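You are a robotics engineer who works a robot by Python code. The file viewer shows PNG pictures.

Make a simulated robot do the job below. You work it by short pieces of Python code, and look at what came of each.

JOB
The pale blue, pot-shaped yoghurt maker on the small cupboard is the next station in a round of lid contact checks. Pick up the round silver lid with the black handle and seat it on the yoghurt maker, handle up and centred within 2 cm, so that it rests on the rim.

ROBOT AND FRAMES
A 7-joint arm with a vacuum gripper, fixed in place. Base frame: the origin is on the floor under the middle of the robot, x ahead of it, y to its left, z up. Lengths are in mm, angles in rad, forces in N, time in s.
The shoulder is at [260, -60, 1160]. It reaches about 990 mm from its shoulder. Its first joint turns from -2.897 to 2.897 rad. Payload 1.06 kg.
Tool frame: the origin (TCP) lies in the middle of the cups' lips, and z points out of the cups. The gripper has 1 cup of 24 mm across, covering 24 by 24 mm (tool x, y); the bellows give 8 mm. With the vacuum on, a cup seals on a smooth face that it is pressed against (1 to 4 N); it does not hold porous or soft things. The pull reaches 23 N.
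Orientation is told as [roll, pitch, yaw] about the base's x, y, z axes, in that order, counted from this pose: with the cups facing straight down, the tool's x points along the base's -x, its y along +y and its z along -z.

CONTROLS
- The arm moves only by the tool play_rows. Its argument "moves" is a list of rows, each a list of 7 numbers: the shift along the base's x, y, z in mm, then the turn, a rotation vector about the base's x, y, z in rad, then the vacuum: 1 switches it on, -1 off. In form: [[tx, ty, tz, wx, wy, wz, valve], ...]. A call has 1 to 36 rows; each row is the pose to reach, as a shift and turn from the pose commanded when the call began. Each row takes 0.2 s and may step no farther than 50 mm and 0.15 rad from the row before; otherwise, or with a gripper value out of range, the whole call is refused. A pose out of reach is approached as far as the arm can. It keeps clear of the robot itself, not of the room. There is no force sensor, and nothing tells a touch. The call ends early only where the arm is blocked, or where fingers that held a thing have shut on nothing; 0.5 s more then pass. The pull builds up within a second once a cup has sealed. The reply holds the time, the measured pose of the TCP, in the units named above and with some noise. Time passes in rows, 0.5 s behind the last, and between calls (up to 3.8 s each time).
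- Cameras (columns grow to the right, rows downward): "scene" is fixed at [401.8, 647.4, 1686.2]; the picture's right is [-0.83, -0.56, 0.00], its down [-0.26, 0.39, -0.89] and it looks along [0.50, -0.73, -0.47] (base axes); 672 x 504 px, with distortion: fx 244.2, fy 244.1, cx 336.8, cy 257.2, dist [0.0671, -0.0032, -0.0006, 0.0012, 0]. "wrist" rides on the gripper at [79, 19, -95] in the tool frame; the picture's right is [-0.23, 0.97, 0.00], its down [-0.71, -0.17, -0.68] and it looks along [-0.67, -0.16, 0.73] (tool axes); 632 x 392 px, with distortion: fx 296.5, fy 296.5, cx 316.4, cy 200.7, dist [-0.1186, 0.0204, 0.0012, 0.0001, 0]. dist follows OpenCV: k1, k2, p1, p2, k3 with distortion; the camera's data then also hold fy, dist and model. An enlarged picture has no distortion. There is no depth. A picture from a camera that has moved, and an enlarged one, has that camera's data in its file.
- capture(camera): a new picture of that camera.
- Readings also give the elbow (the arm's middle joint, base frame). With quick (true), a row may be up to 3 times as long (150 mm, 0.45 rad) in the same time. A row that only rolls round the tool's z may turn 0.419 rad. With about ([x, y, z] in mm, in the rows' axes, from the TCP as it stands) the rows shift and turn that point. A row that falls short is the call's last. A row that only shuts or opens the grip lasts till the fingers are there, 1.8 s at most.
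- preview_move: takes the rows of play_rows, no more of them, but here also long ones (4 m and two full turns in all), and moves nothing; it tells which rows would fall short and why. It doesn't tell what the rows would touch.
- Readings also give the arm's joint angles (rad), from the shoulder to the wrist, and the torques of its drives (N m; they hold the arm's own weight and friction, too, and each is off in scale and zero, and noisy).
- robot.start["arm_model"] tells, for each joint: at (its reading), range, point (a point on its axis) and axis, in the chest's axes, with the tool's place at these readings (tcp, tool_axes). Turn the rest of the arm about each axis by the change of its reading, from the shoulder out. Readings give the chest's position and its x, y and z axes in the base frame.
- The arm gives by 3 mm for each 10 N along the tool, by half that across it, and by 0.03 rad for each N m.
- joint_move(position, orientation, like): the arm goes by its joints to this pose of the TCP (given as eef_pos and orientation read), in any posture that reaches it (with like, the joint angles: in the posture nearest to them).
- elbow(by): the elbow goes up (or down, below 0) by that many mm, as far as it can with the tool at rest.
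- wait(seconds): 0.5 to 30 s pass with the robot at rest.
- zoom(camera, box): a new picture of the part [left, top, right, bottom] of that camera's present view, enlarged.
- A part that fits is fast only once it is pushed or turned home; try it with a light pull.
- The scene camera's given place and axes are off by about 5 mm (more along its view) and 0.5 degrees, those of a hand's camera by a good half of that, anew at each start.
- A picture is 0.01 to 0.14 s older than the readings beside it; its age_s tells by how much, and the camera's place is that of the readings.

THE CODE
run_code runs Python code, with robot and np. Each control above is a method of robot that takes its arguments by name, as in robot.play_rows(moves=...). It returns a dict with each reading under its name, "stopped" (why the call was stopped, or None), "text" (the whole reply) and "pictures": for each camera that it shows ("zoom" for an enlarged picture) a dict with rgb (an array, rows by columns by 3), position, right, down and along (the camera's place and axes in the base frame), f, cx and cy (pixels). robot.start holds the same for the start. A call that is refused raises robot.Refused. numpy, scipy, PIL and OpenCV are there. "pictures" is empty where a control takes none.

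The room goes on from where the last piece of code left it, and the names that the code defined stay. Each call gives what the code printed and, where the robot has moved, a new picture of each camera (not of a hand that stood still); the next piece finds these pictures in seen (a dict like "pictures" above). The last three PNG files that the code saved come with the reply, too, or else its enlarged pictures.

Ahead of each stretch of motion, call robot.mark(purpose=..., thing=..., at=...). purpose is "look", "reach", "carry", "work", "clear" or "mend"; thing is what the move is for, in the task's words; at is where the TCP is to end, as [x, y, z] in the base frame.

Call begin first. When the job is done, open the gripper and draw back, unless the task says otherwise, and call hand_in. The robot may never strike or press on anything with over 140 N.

Request:
begin()

```text
The code runs in /workdir/runs/start0.
t: 0.0
eef_pos: [495.5, -131.4, 1465.8]
orientation: [0.001, 0.001, 0.001]
joint angles: [0.009, -0.382, 0.0, 1.766, 0.0, 1.758, -0.01]
joint torques: [-0.75, -1.08, 0.13, -11.1, -0.97, 0.02, 0.13]
elbow: [143.1, -59.2, 1556.8]
chest position: [260.1, 0.6, 1160.1]
chest axes: [[1.0, 0.0004, -0.0008], [-0.0004, 1.0, 0.0003], [0.0008, -0.0003, 1.0]]
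at 0 s; pictures: scene, wrist
```

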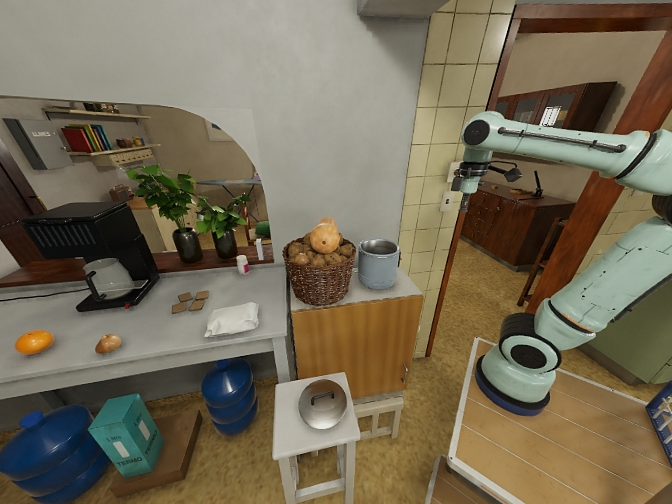

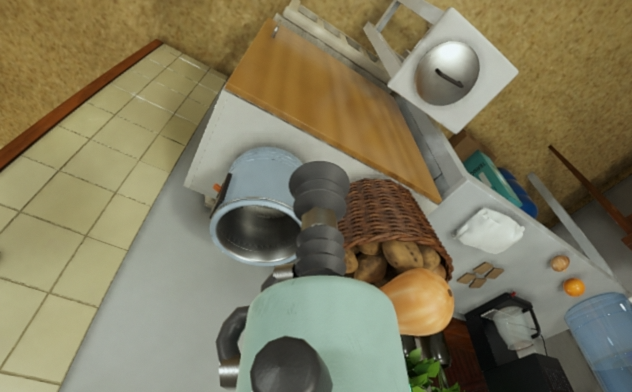

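```python
import json
from PIL import Image
s=robot.start
print(s.keys())
for k,v in s.items():
    if k!='pictures': print(k,v)
for c,p in s['pictures'].items():
    print(c,{k:v for k,v in p.items() if k!='rgb'})
z1=robot.zoom(camera='scene',box=[280,365,370,440])
z2=robot.zoom(camera='scene',box=[335,222,425,302])
print(z1['text'],z2['text'])
for z in (z1,z2):
    print({k:(v if k!='rgb' else v.shape) for k,v in z['pictures']['zoom'].items()})
```

```text
dict_keys(['stopped', 'text', 't', 'eef_pos', 'orientation', 'joint angles', 'joint torques', 'elbow', 'chest position', 'chest axes', 'pictures', 'arm_model'])
stopped None
text t: 0.0
eef_pos: [495.5, -131.4, 1465.8]
orientation: [0.001, 0.001, 0.001]
joint angles: [0.009, -0.382, 0.0, 1.766, 0.0, 1.758, -0.01]
joint torques: [-0.75, -1.08, 0.13, -11.1, -0.97, 0.02, 0.13]
elbow: [143.1, -59.2, 1556.8]
chest position: [260.1, 0.6, 1160.1]
chest axes: [[1.0, 0.0004, -0.0008], [-0.0004, 1.0, 0.0003], [0.0008, -0.0003, 1.0]]
t 0.0
eef_pos [495.5, -131.4, 1465.8]
orientation [0.001, 0.001, 0.001]
joint angles [0.009, -0.382, 0.0, 1.766, 0.0, 1.758, -0.01]
joint torques [-0.75, -1.08, 0.13, -11.1, -0.97, 0.02, 0.13]
elbow [143.1, -59.2, 1556.8]
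chest position [260.1, 0.6, 1160.1]
chest axes [[1.0, 0.0004, -0.0008], [-0.0004, 1.0, 0.0003], [0.0008, -0.0003, 1.0]]
arm_model {'at': [0.0089, -0.3831, -0.00035, 1.76697, -0.00017, 1.75772, -0.00977], 'range': [[-2.86234, 2.86234], [-1.46608, 2.05949], [-2.56563, 2.56563], [0.03491, 2.56563], [-2.86234, 2.86234], [-2.00713, 2.00713], [-3.00197, 3.00197]], 'point': [[-0.8, -59.7, -149.5], [-0.9, -59.7, 0.5], [-47.3, -59.2, 115.5], [-119.0, -58.5, 398.7], [-11.1, -59.5, 459.4], [233.2, -129.9, 505.9], [233.2, -129.9, 435.9]], 'axis': [[0.0008, -0.0003, -1.0], [0.0088, 1.0, -0.0003], [-0.3744, 0.0036, 0.9272], [0.0092, 1.0, -0.0001], [0.9824, -0.0091, 0.1865], [0.0093, 1.0, -0.0002], [0.0006, -0.0002, -1.0]], 'slides': [False, False, False, False, False, False, False], 'tcp': [233.3, -129.9, 307.9], 'tool_axes': [[-1.0, -0.0004, -0.0006], [-0.0004, 1.0, -0.0002], [0.0006, -0.0002, -1.0]]}
scene {'position': array([ 401.8,  647.4, 1686.2]), 'right': array([-0.8287, -0.5597,  0.    ]), 'down': array([-0.2604,  0.3855, -0.8852]), 'along': array([ 0.4955, -0.7336, -0.4652]), 'f': 244.2, 'cx': 336.8, 'cy': 257.2, 'fy': 244.1, 'dist': array([ 0.0671, -0.0032, -0.0006,  0.0012,  0.    ]), 'model': 'radial', 'age_s': 0.063}
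wrist {'position': array([ 414.8, -111.5, 1561.3]), 'right': array([2.342e-01, 9.722e-01, 9.000e-04]), 'down': array([ 0.709 , -0.1715,  0.684 ]), 'along': array([ 0.6652, -0.1595, -0.7295]), 'f': 296.5, 'cx': 316.4, 'cy': 200.7, 'fy': 296.5, 'dist': array([-1.186e-01,  2.040e-02,  1.200e-03,  1.000e-04,  0.000e+00]), 'model': 'radial', 'age_s': 0.019}
7.15 times; it has an f, cx and cy of its own 6.33 times; it has an f, cx and cy of its own
{'position': array([ 401.8,  647.4, 1686.2]), 'right': array([-0.8287, -0.5597,  0.    ]), 'down': array([-0.2604,  0.3855, -0.8852]), 'along': array([ 0.4955, -0.7336, -0.4652]), 'f': 1747.0, 'cx': 419.3, 'cy': -760.7, 'age_s': 0.063, 'rgb': (506, 672, 3)}
{'position': array([ 401.8,  647.4, 1686.2]), 'right': array([-0.8287, -0.5597,  0.    ]), 'down': array([-0.2604,  0.3855, -0.8852]), 'along': array([ 0.4955, -0.7336, -0.4652]), 'f': 1545.0, 'cx': 65.1, 'cy': 222.5, 'age_s': 0.063, 'rgb': (506, 672, 3)}
at 0 s; pictures: 002_zoom.png, 003_zoom.png
```

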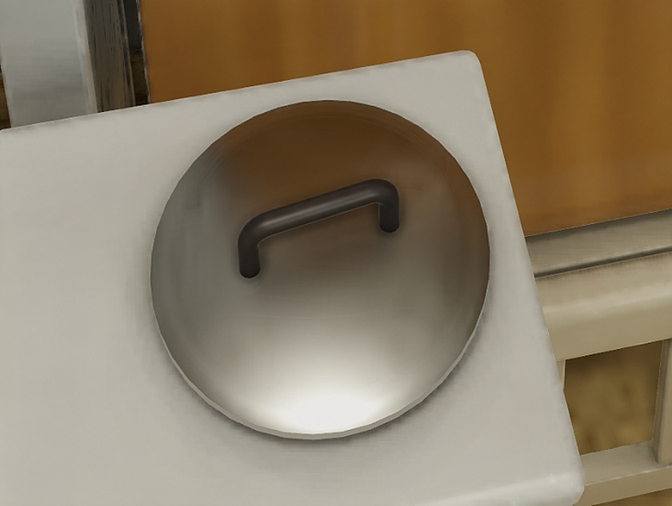

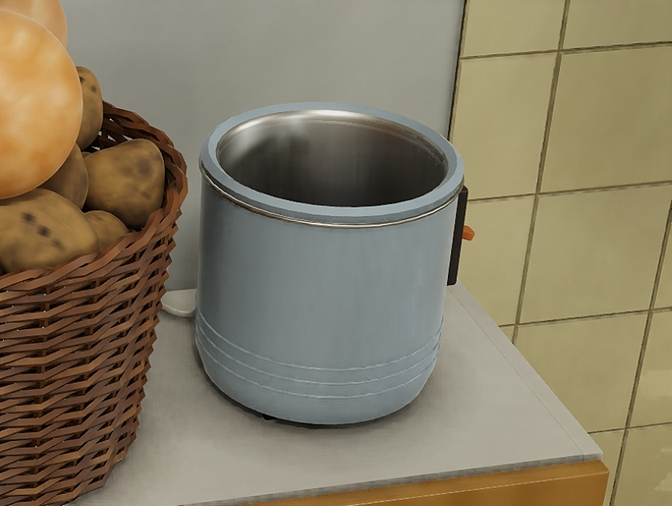

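```python
z3=robot.zoom(camera='wrist',box=[395,30,505,115])
z4=robot.zoom(camera='wrist',box=[190,135,330,280])
for z in (z3,z4):
    print(z['text'],{k:(v if k!='rgb' else v.shape) for k,v in z['pictures']['zoom'].items()})
```

```text
3.87 times; it has an f, cx and cy of its own {'position': array([ 414.8, -111.5, 1561.3]), 'right': array([2.342e-01, 9.722e-01, 9.000e-04]), 'down': array([ 0.709 , -0.1715,  0.684 ]), 'along': array([ 0.6652, -0.1595, -0.7295]), 'f': 1146.9, 'cx': -240.5, 'cy': 727.6, 'age_s': 0.019, 'rgb': (389, 632, 3)}
2.61 times; it has an f, cx and cy of its own {'position': array([ 414.8, -111.5, 1561.3]), 'right': array([2.342e-01, 9.722e-01, 9.000e-04]), 'down': array([ 0.709 , -0.1715,  0.684 ]), 'along': array([ 0.6652, -0.1595, -0.7295]), 'f': 772.8, 'cx': 467.8, 'cy': 176.5, 'age_s': 0.019, 'rgb': (389, 632, 3)}
at 0 s; pictures: 004_zoom.png, 005_zoom.png
```

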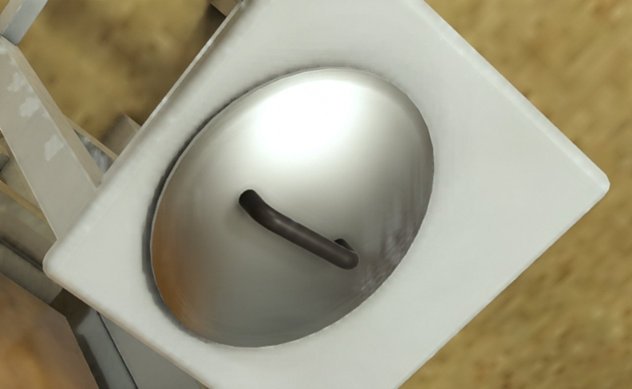

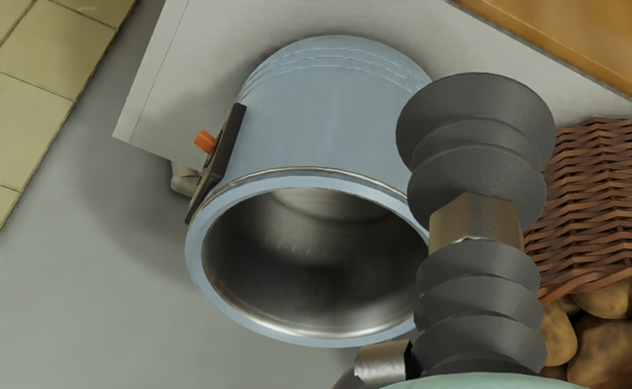

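```python
import cv2
from scipy.optimize import least_squares
Z1,Z2,Z3,Z4=[z['pictures']['zoom'] for z in (z1,z2,z3,z4)]
def ray(p,uv):
    uv=np.atleast_2d(np.array(uv,float))
    if 'dist' in p and p.get('dist') is not None:
        K=np.array([[p['f'],0,p['cx']],[0,p.get('fy',p['f']),p['cy']],[0,0,1]])
        n=cv2.undistortPoints(uv.reshape(-1,1,2),K,np.array(p['dist'])).reshape(-1,2)
    else:
        n=(uv-[p['cx'],p['cy']])/p['f']
    d=n[:,:1]*p['right']+n[:,1:]*p['down']+p['along']
    return d/np.linalg.norm(d,axis=1,keepdims=True)
def proj(p,X):
    X=np.atleast_2d(np.array(X,float))-p['position']
    c=np.stack([X@p['right'],X@p['down'],X@p['along']],1)
    if 'dist' in p and p.get('dist') is not None:
        K=np.array([[p['f'],0,p['cx']],[0,p.get('fy',p['f']),p['cy']],[0,0,1]])
        return cv2.projectPoints(c,np.zeros(3),np.zeros(3),K,np.array(p['dist']))[0].reshape(-1,2)
    return c[:,:2]/c[:,2:]*p['f']+[p['cx'],p['cy']]
def tri(*obs):
    A=np.zeros((3,3));b=np.zeros(3)
    for p,uv in obs:
        d=ray(p,uv)[0];M=np.eye(3)-np.outer(d,d);A+=M;b+=M@p['position']
    X=np.linalg.solve(A,b)
    err=[np.linalg.norm(np.cross(X-p['position'],ray(p,uv)[0])) for p,uv in obs]
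    return X,err
def onz(p,uv,z):
    d=ray(p,uv);return p['position']+d*((z-p['position'][2])/d[:,2:])
def fitc(obs,x0):
    def res(x):
        return np.concatenate([np.linalg.norm(onz(p,uv,x[2])[:,:2]-x[:2],axis=1)-x[3] for p,uv in obs])
    r=least_squares(res,x0);return r.x,r.fun
lid1=[(151,275),(160,222),(192,162),(240,121),(325,100),(400,116),(455,160),(483,215),(489,260),(478,315),(445,372),(390,415),(315,434),(250,423),(195,385),(163,335)]
lid3=[(330,68),(385,83),(420,118),(434,165),(422,222),(385,278),(330,323),(250,346),(195,335),(160,295),(151,245),(163,190),(200,133),(260,87)]
print(fitc([(Z1,lid1),(Z3,lid3)],[800,200,700,90]))
pot2=[(200,155),(215,128),(260,109),(320,102),(390,112),(440,134),(464,168),(450,192),(400,210),(340,214),(270,203),(220,181)]
pot4=[(185,250),(196,215),(235,186),(300,173),(360,182),(400,204),(195,282),(235,320),(290,342),(340,347),(390,338)]
print(fitc([(Z2,pot2),(Z4,pot4)],[800,-300,1100,90]))
print('feet',tri((Z1,(249,272)),(Z3,(340,246))),tri((Z1,(389,228)),(Z3,(246,198))))
print('stool corners',tri((Z1,(474,51)),(Z3,(43,265))))
```

```text
(array([783.23139187, 181.05630708, 732.34950626,  94.03985468]), array([-0.2722105 , -0.43989819,  0.8711126 ,  1.87456629,  0.34661072,
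        0.28555503, -0.02740203, -0.16689419, -0.13127325, -0.6143942 ,
       -0.0949591 ,  0.3577798 ,  0.61895246,  0.79511748,  0.05058796,
       -0.36810742,  0.29275287, -1.09848701, -0.75414593,  0.98764977,
        0.7633267 , -0.87993372, -1.09983216, -1.2887032 ,  0.47484125,
       -0.45150329, -0.69991554,  0.07843568,  0.27461632,  0.31575481]))
(array([ 812.16014208, -315.56548339, 1201.3281285 ,   95.46475281]), array([ 4.22828577,  2.76982032,  2.42727719,  4.80196249,  1.91135537,
       -1.99347295, -3.66575359, -3.23705452, -3.66357087, -2.22145625,
       -0.27484248,  2.58492792,  0.62546184,  2.44525247,  3.45233487,
        4.23379546,  3.25853727, -1.39428636, -1.04799758, -2.90141598,
       -3.46952273, -3.94513055, -4.92450711]))
feet (array([806.81311116, 215.38344646, 740.03600416]), [np.float64(0.6769274484794529), np.float64(0.6769274484794444)]) (array([758.76340003, 150.39093791, 737.0415473 ]), [np.float64(0.7920790426367883), np.float64(0.792079042637004)])
stool corners (array([785.17581119,  14.72540879, 715.6545696 ]), [np.float64(2.4137711750621595), np.float64(2.413771175062266)])
at 0 s; pictures: none, as the robot has not moved
```

```python
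def circ(x,n=90):
    a=np.linspace(0,2*np.pi,n,endpoint=False)
    return np.stack([x[0]+x[3]*np.cos(a),x[1]+x[3]*np.sin(a),x[2]+0*a],1)
def show(p,name,pts=[],X=[],s=2,box=None):
    im=cv2.resize(np.ascontiguousarray(p['rgb']),None,fx=s,fy=s,interpolation=cv2.INTER_CUBIC)
    for u in pts: cv2.circle(im,(int((u[0]+.5)*s),int((u[1]+.5)*s)),2,(0,255,0),-1)
    for Xs in X:
        for u in proj(p,Xs): cv2.circle(im,(int((u[0]+.5)*s),int((u[1]+.5)*s)),1,(255,0,0),-1)
    if box is not None: im=im[box[1]*s:box[3]*s,box[0]*s:box[2]*s]
    Image.fromarray(im).save(name)
xp,_=fitc([(Z2,pot2),(Z4,pot4)],[800,-300,1100,90])
show(Z2,'a.png',pot2,[circ(xp)]);show(Z4,'b.png',pot4,[circ(xp)])
for z in (1000,1100,1200):
    for p,uv in ((Z2,pot2),(Z4,pot4)):
        P=onz(p,uv,z)[:,:2]
        r=least_squares(lambda x:np.linalg.norm(P-x[:2],axis=1)-x[2],[*P.mean(0),90]);print(z,r.x,r.fun.round(1))
```

```text
1000 [ 988.15404763 -716.37068508  135.58299204] [ 1.4 -2.1 -2.4  2.6  1.4 -1.1 -0.8  0.6 -0.6 -0.1 -0.1  1.2]
1000 [1028.1776155  -430.09230959  147.37458606] [-0.8  0.2  0.7  2.1  1.8 -3.9 -1.3 -0.8  0.9  1.3 -0.1]
1100 [ 902.70460903 -517.62823607  115.82446799] [ 1.2 -1.8 -2.1  2.2  1.2 -0.9 -0.7  0.5 -0.5 -0.1 -0.1  1.1]
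1100 [ 918.89957961 -373.33258937  121.11864698] [-0.7  0.1  0.6  1.7  1.4 -3.2 -1.1 -0.7  0.7  1.1 -0.1]
1200 [ 817.25517044 -318.88578707   96.06594394] [ 1.  -1.5 -1.7  1.8  1.  -0.8 -0.5  0.4 -0.4 -0.1 -0.1  0.9]
1200 [ 809.62154371 -316.57286915   94.8627079 ] [-0.5  0.1  0.5  1.4  1.1 -2.5 -0.8 -0.5  0.6  0.9 -0.1]
at 0 s; pictures: a.png, b.png
```

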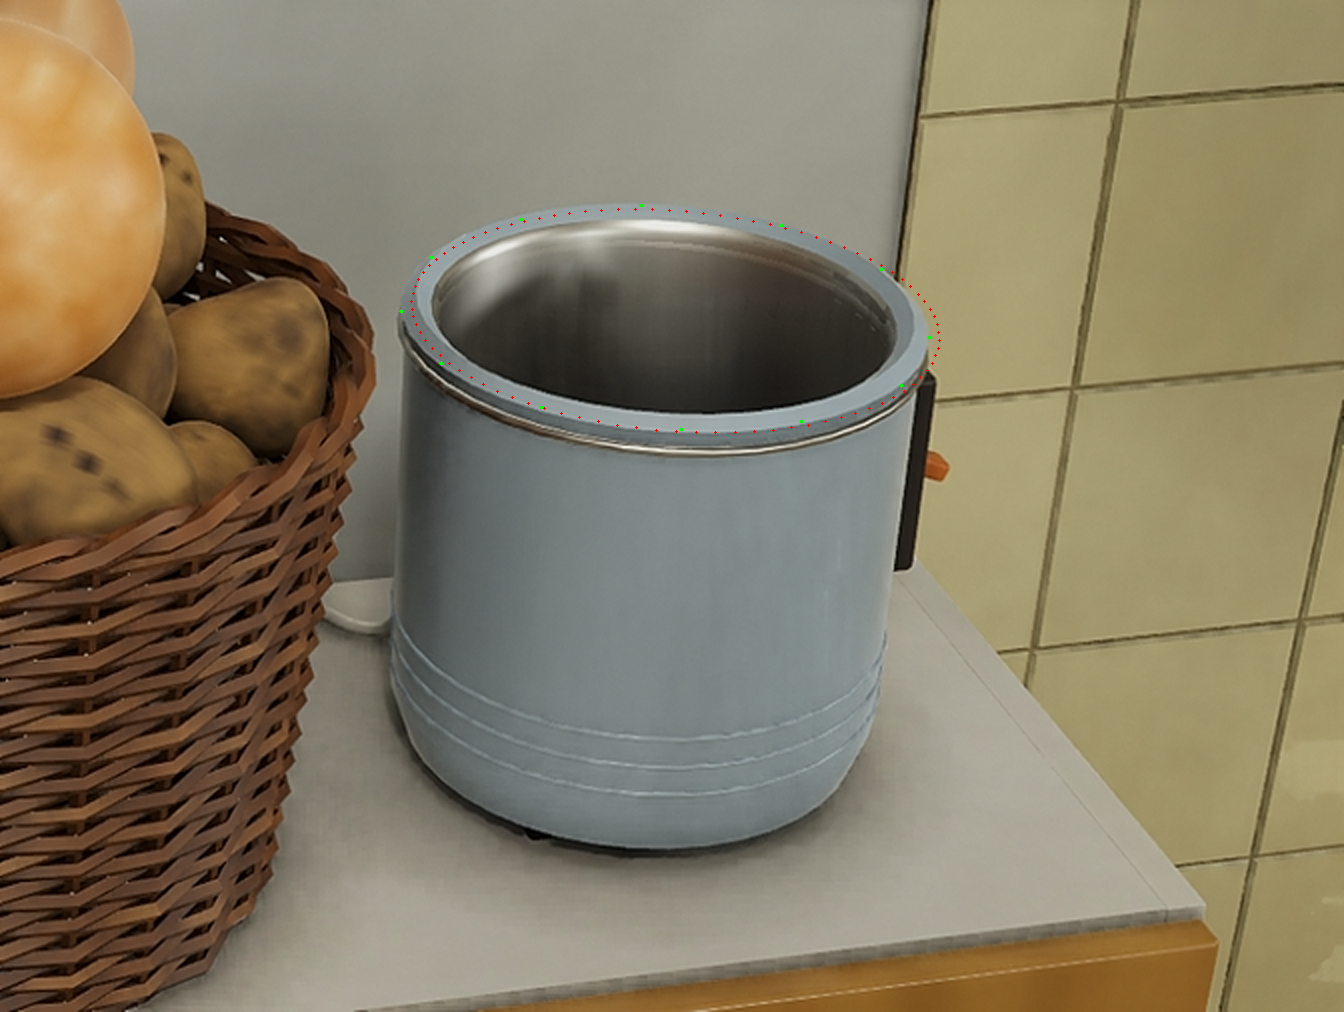

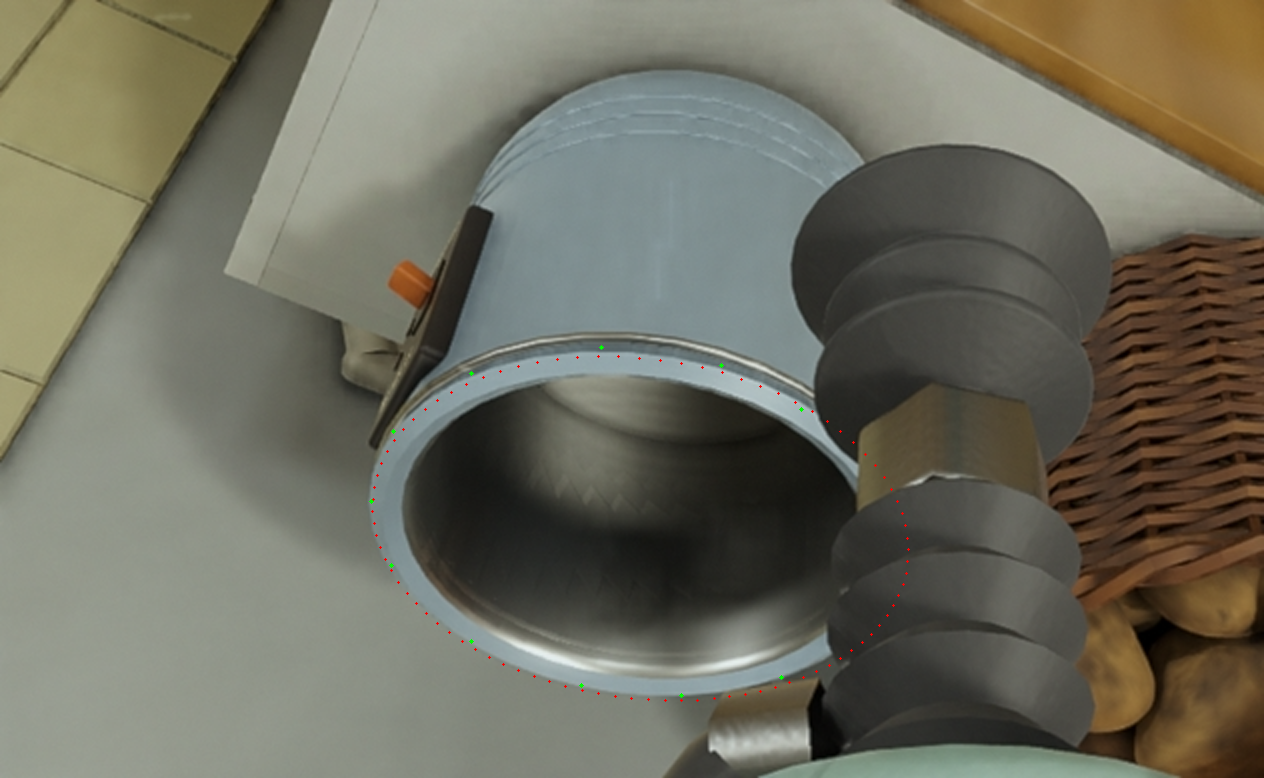

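```python
z5=robot.zoom(camera='scene',box=[430,135,530,220]);Z5=z5['pictures']['zoom']
z6=robot.zoom(camera='scene',box=[265,200,445,335]);Z6=z6['pictures']['zoom']
W0=robot.start['pictures']['wrist'];S0=robot.start['pictures']['scene']
e=np.array(robot.start['eef_pos'])
show(Z5,'a.png',[],[np.array([e+[0,0,k] for k in range(0,130,10)])])
show(Z6,'b.png')
show(W0,'c.png')
```

```text
at 0 s; pictures: a.png, b.png, c.png
```

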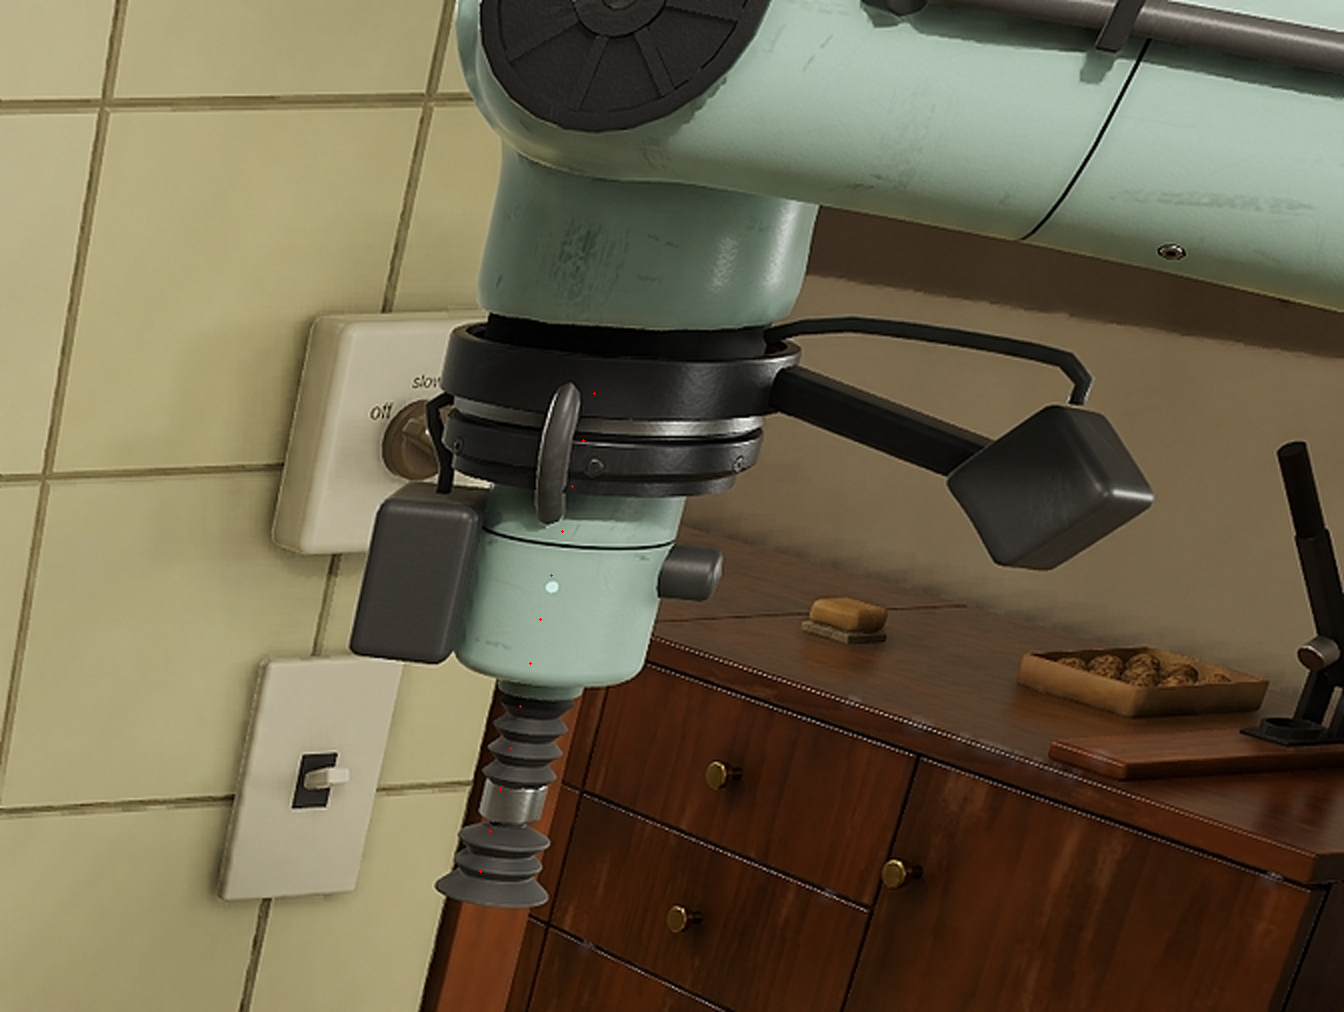

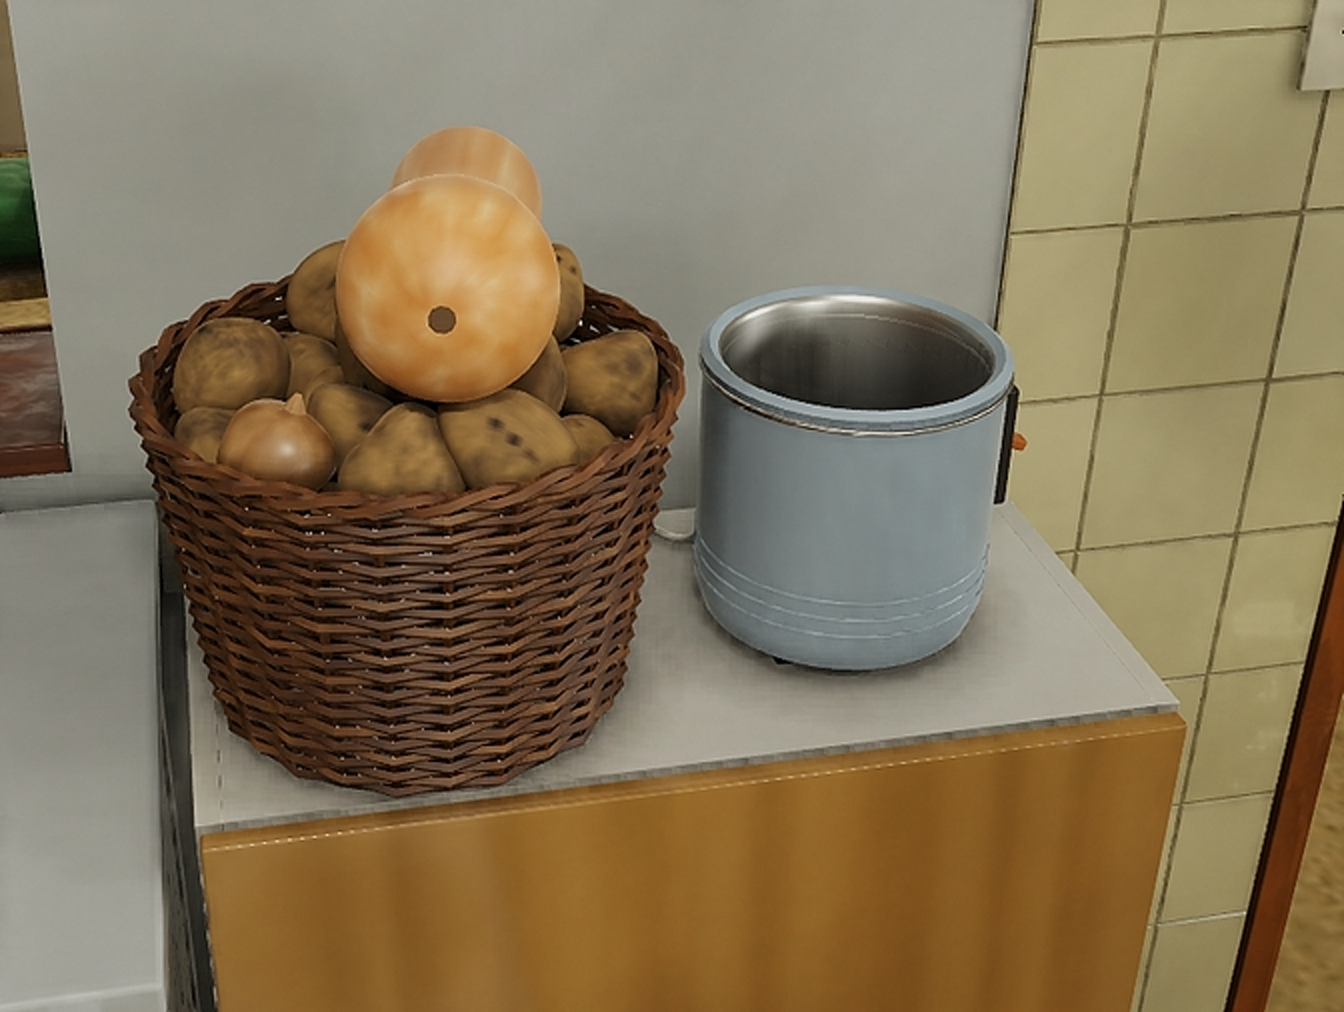

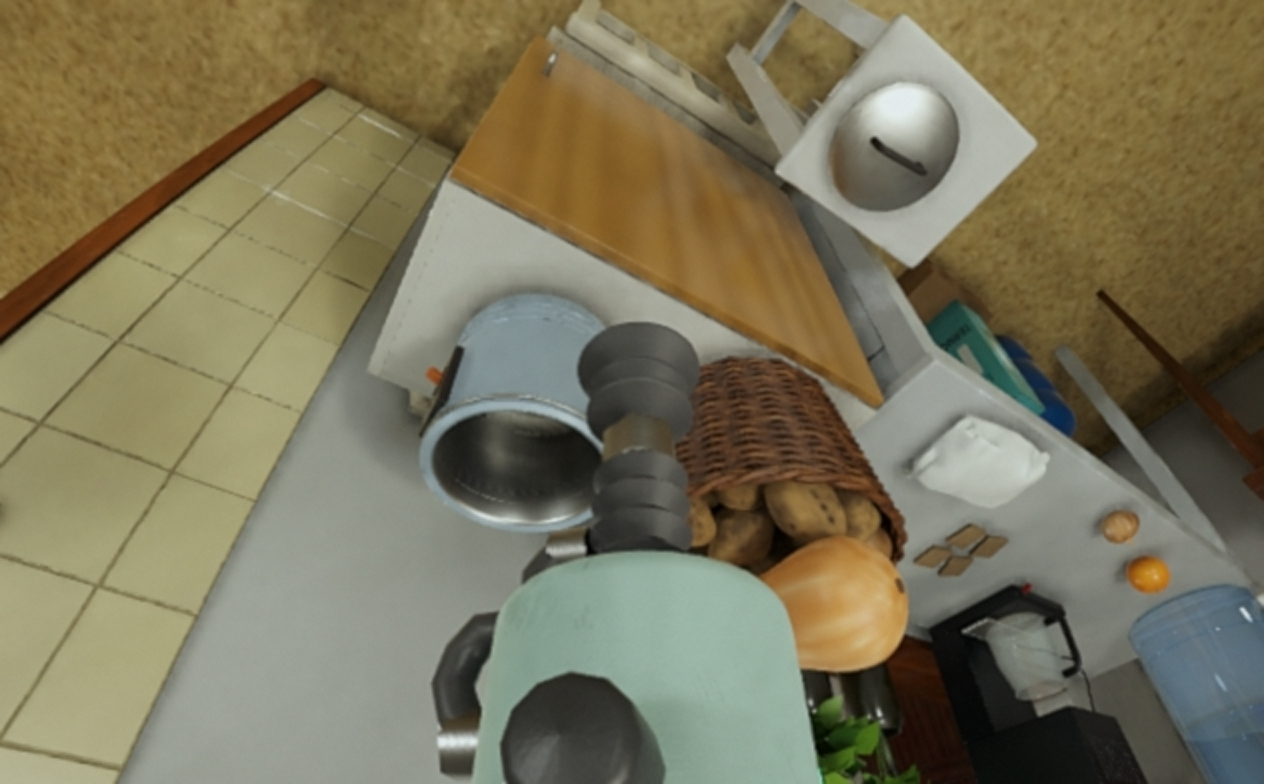

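```python
np.set_printoptions(precision=2,suppress=True)
print('cupb front R',tri((Z6,(1184/2,716/2)),(W0,(450/2,177/2))))
print('cupb front L',tri((Z6,(203/2,848/2)),(W0,(882/2,404/2))))
print('cupb back R',tri((Z6,(1008/2,500/2)),(W0,(369/2,372/2))))
print('squash end',tri((Z6,(441/2,319/2)),(W0,(900/2,584/2))))
print('knob',tri((Z2,(940/2,467/2)),(Z4,(402/2,277/2))))
print('basket rim',onz(Z6,[(683/2,380/2),(400/2,505/2),(130/2,400/2),(600/2,465/2)],1220))
print('handle top corners',tri((Z1,(254,230)),(Z3,(347,260))),tri((Z1,(382,190)),(Z3,(262,216))))
print('stool',onz(W0,[(903/2,14/2),(1036/2,144/2),(912/2,267/2),(775/2,170/2)],718))
def path(pts,speed=40,ease=True):
    pass
p0=np.array(robot.start['eef_pos'])
tgt=np.array([762,196,860])
print(robot.preview_move(moves=[[*(tgt-p0),0,0,0,-1],[*(tgt-p0+[0,0,-125]),0,0,0,-1],[*(np.array([690,-50,1280])-p0),0,0,0,-1],[*(np.array([790,-300,1280])-p0),0,0,0,-1],[*(np.array([790,-300,1210])-p0),0,0,0,-1]]))
```

```text
cupb front R (array([ 588.67, -335.36, 1004.92]), [np.float64(1.3605016967423853), np.float64(1.3605016967422454)])
cupb front L (array([1007.96,   87.2 ,  999.67]), [np.float64(0.950765033277454), np.float64(0.9507650332774122)])
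cupb back R (array([ 785.71, -539.79, 1003.6 ]), [np.float64(8.225542572723889), np.float64(8.225542572723946)])
squash end (array([ 893.54,    2.76, 1318.81]), [np.float64(1.8619603580558224), np.float64(1.86196035805581)])
knob (array([ 726.94, -387.3 , 1129.51]), [np.float64(1.1140952476125827), np.float64(1.1140952476126795)])
basket rim [[ 863.71 -184.14 1220.  ]
 [ 910.36   19.92 1220.  ]
 [1108.36   11.79 1220.  ]
 [ 849.05  -72.02 1220.  ]]
handle top corners (array([805.28, 209.52, 769.27]), [np.float64(0.5665954706058349), np.float64(0.5665954706057343)]) (array([761.39, 151.43, 768.5 ]), [np.float64(0.40813360437103563), np.float64(0.4081336043711301)])
stool [[607.38 196.15 718.  ]
 [817.9  401.54 718.  ]
 [995.62 224.32 718.  ]
 [783.34  13.41 718.  ]]
{'stopped': None, 'text': 'every row is in reach', 'every row is in reach': '', 'pictures': {}}
at 0 s; pictures: scene, wrist
```

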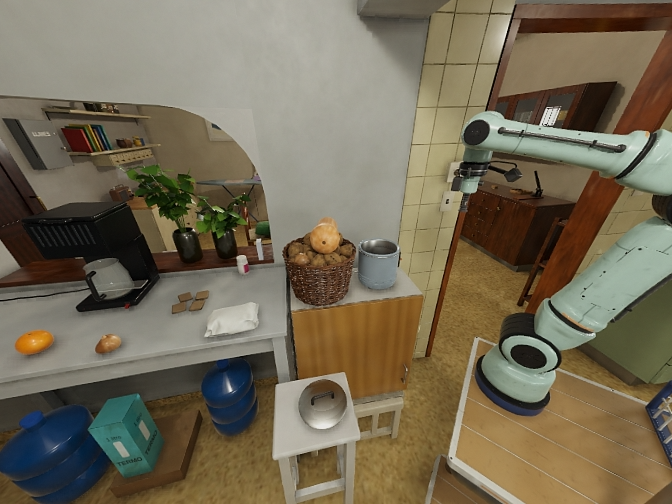

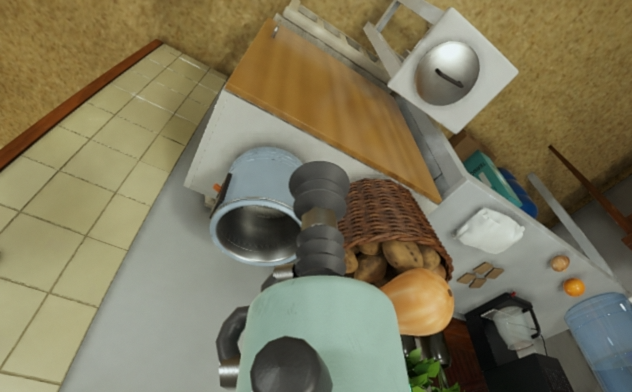

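```python
from scipy.spatial.transform import Rotation as Rot
from scipy.interpolate import BPoly
def profile(L,vmax=45,acc=16,dec=None):
    dec=dec or acc
    n=2
    while True:
        v=np.array([min(vmax,acc*(i+.7),dec*(n-i-.3)) for i in range(n)])
        if v.sum()>=L: return np.cumsum(v)/v.sum()
        n+=1
def bez(ctrl,n=400):
    c=np.array(ctrl,float);return BPoly(c[:,None,:],[0,1])(np.linspace(0,1,n))
def sample(P,**k):
    s=np.r_[0,np.cumsum(np.linalg.norm(np.diff(P,axis=0),axis=1))]
    f=profile(s[-1],**k)
    return np.stack([np.interp(f*s[-1],s,P[:,i]) for i in range(3)],1),f
cmd=p0.copy();cmdR=Rot.identity()
def rows_for(P,valve,R=None,**k):
    Q,f=sample(P,**k)
    w=((R if R is not None else cmdR)*cmdR.inv()).as_rotvec()
    return [[*map(float,q-cmd),*map(float,w*fi),valve] for q,fi in zip(Q,f)]
def play(rows):
    global cmd,cmdR
    r=robot.play_rows(moves=rows)
    print(r['text'])
    if r['stopped'] is None:
        cmd=cmd+np.array(rows[-1][:3]);cmdR=Rot.from_rotvec(rows[-1][3:6])*cmdR
    return r
hov=np.array([735,178,835.])
robot.mark(purpose='reach',thing='round silver lid',at=hov.tolist())
rows=rows_for(bez([cmd,[660,100,1150],hov]),-1);print(len(rows))
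r1=play(rows)
```

```text
19
t: 4.9
eef_pos: [734.4, 179.0, 837.6]
orientation: [0.001, 0.003, 0.001]
joint angles: [-0.476, 0.942, 0.143, 1.897, -0.365, 0.328, 0.908]
joint torques: [-0.38, -19.3, 0.79, -5.3, -0.27, 0.06, 0.11]
elbow: [574.0, 110.4, 1371.8]
joints allow a turn about the tool's z of: [3.316, -4.538]
chest position: [261.1, 1.0, 1159.1]
chest axes: [[1.0, 0.0, -0.0012], [0.0, 1.0, -0.0003], [0.0012, 0.0003, 1.0]]
at 5 s; pictures: scene, wrist
```

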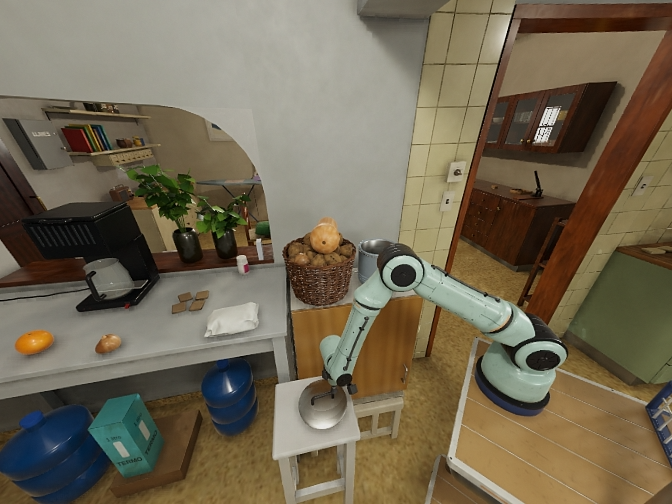

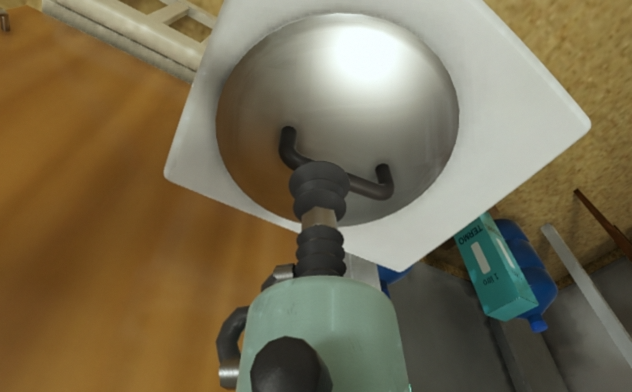

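```python
c=robot.capture(camera='wrist');print(c['text']);W1=c['pictures']['wrist']
z7=robot.zoom(camera='wrist',box=[200,0,475,240]);Z7=z7['pictures']['zoom']
z8=robot.zoom(camera='scene',box=[285,355,375,440]);Z8=z8['pictures']['zoom']
print({k:v for k,v in Z7.items() if k!='rgb'});print(seen['wrist']['position'])
xl=np.array([783.2,181.06,732.35,94.04])
show(Z7,'a.png',[],[circ(xl),[[806.8,215.4,740],[758.8,150.4,737]]])
show(Z8,'b.png',[],[np.array([hov+[0,0,k] for k in range(0,130,10)])])
show(Z1,'c.png')
```

```text
taken
{'position': array([654.3, 197.9, 931. ]), 'right': array([ 0.24,  0.97, -0.  ]), 'down': array([ 0.71, -0.17,  0.69]), 'along': array([ 0.67, -0.16, -0.73]), 'f': 440.3, 'cx': 279.8, 'cy': 328.9, 'age_s': 0.047}
[654.3 197.9 931. ]
at 5 s; pictures: a.png, b.png, c.png
```

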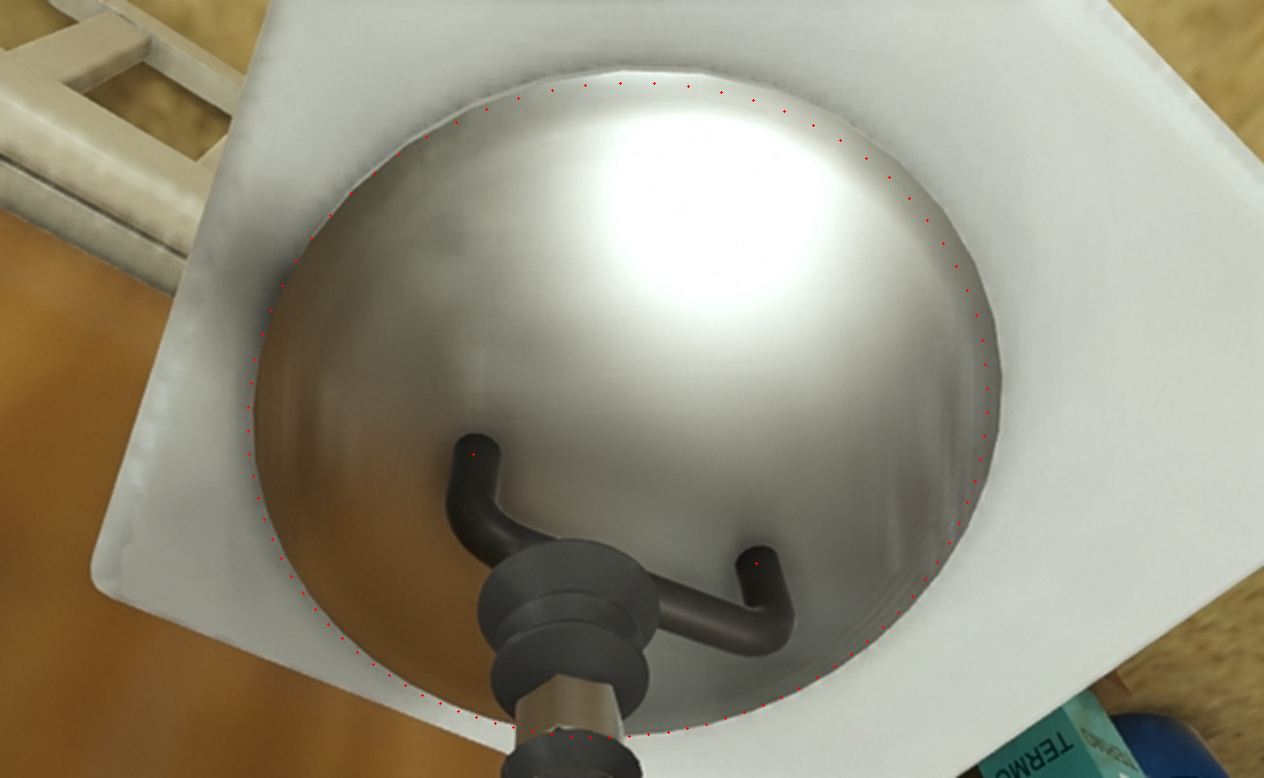

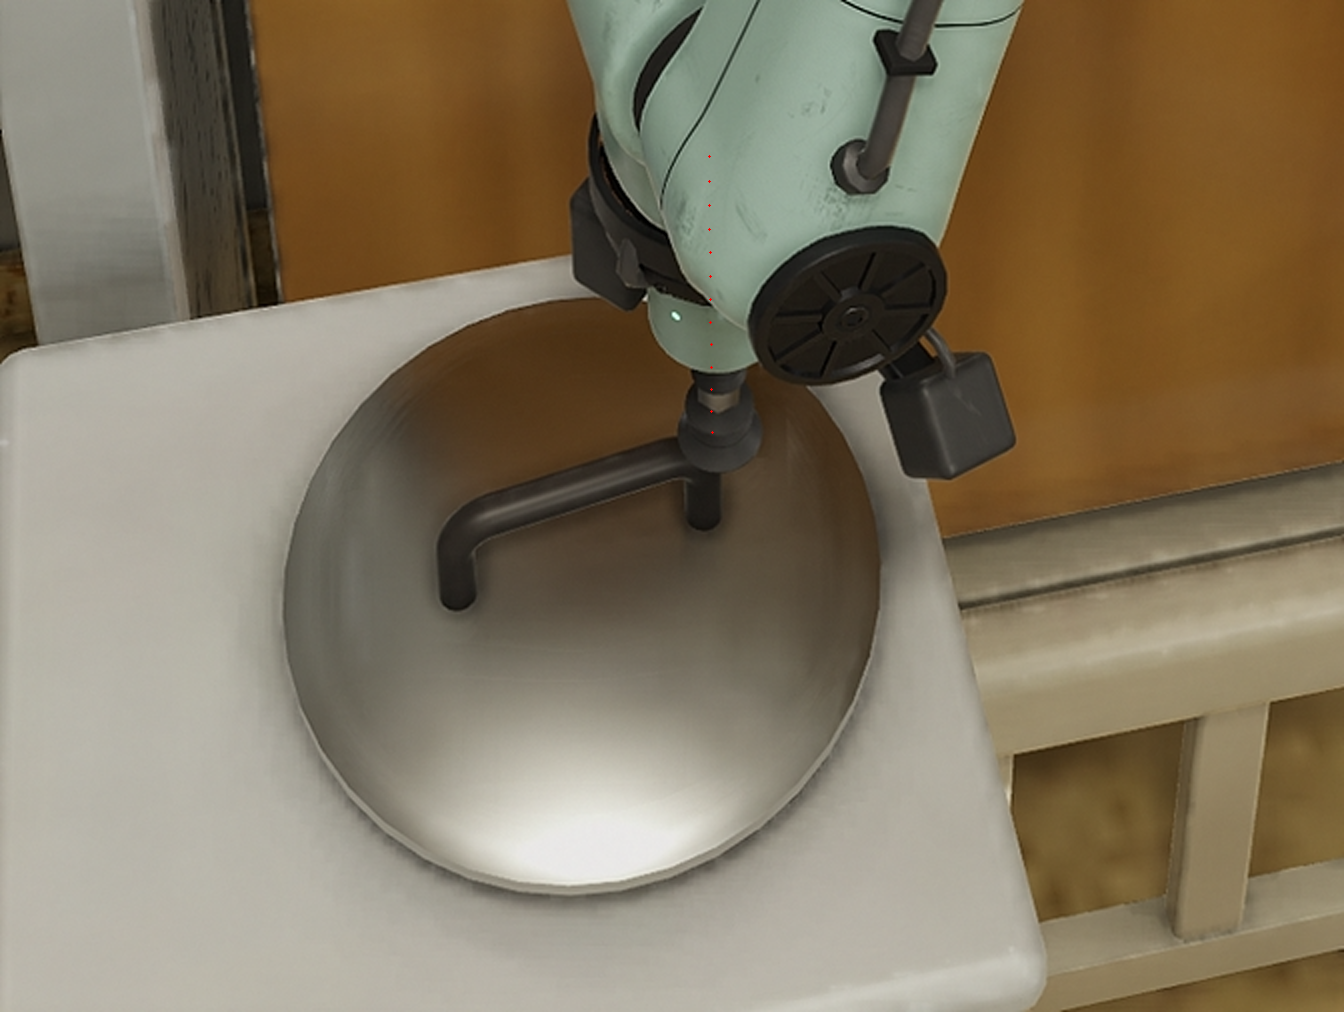

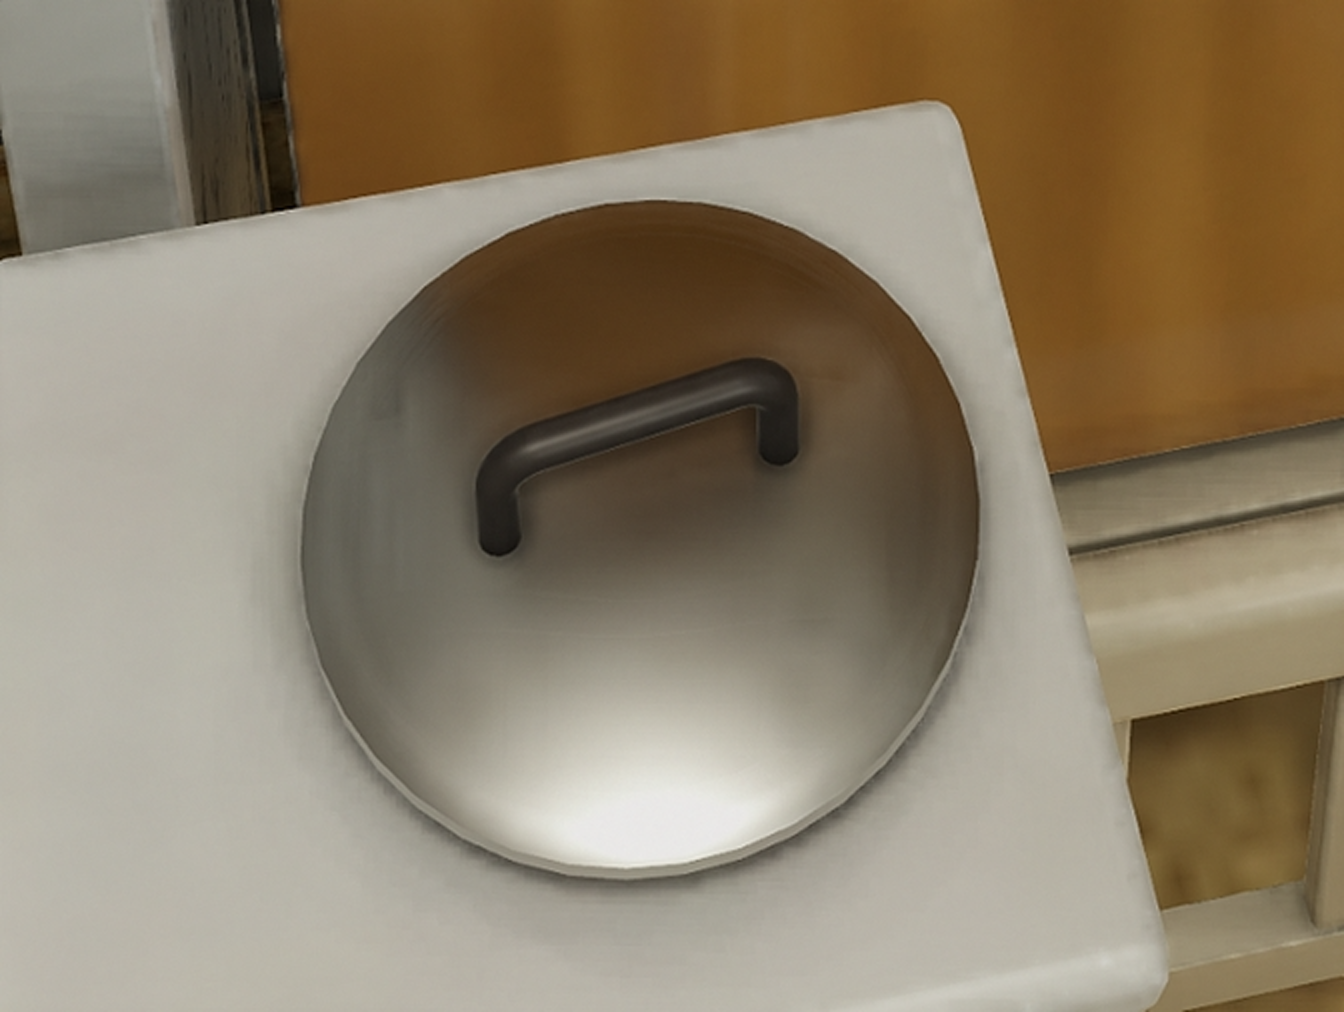

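```python
show(Z2,'a.png',s=4,box=[180,80,490,250])
show(Z4,'b.png',s=4,box=[170,150,460,370])
show(Z3,'c.png',s=3,box=[120,40,470,370])
```

```text
at 5 s; pictures: a.png, b.png, c.png
```

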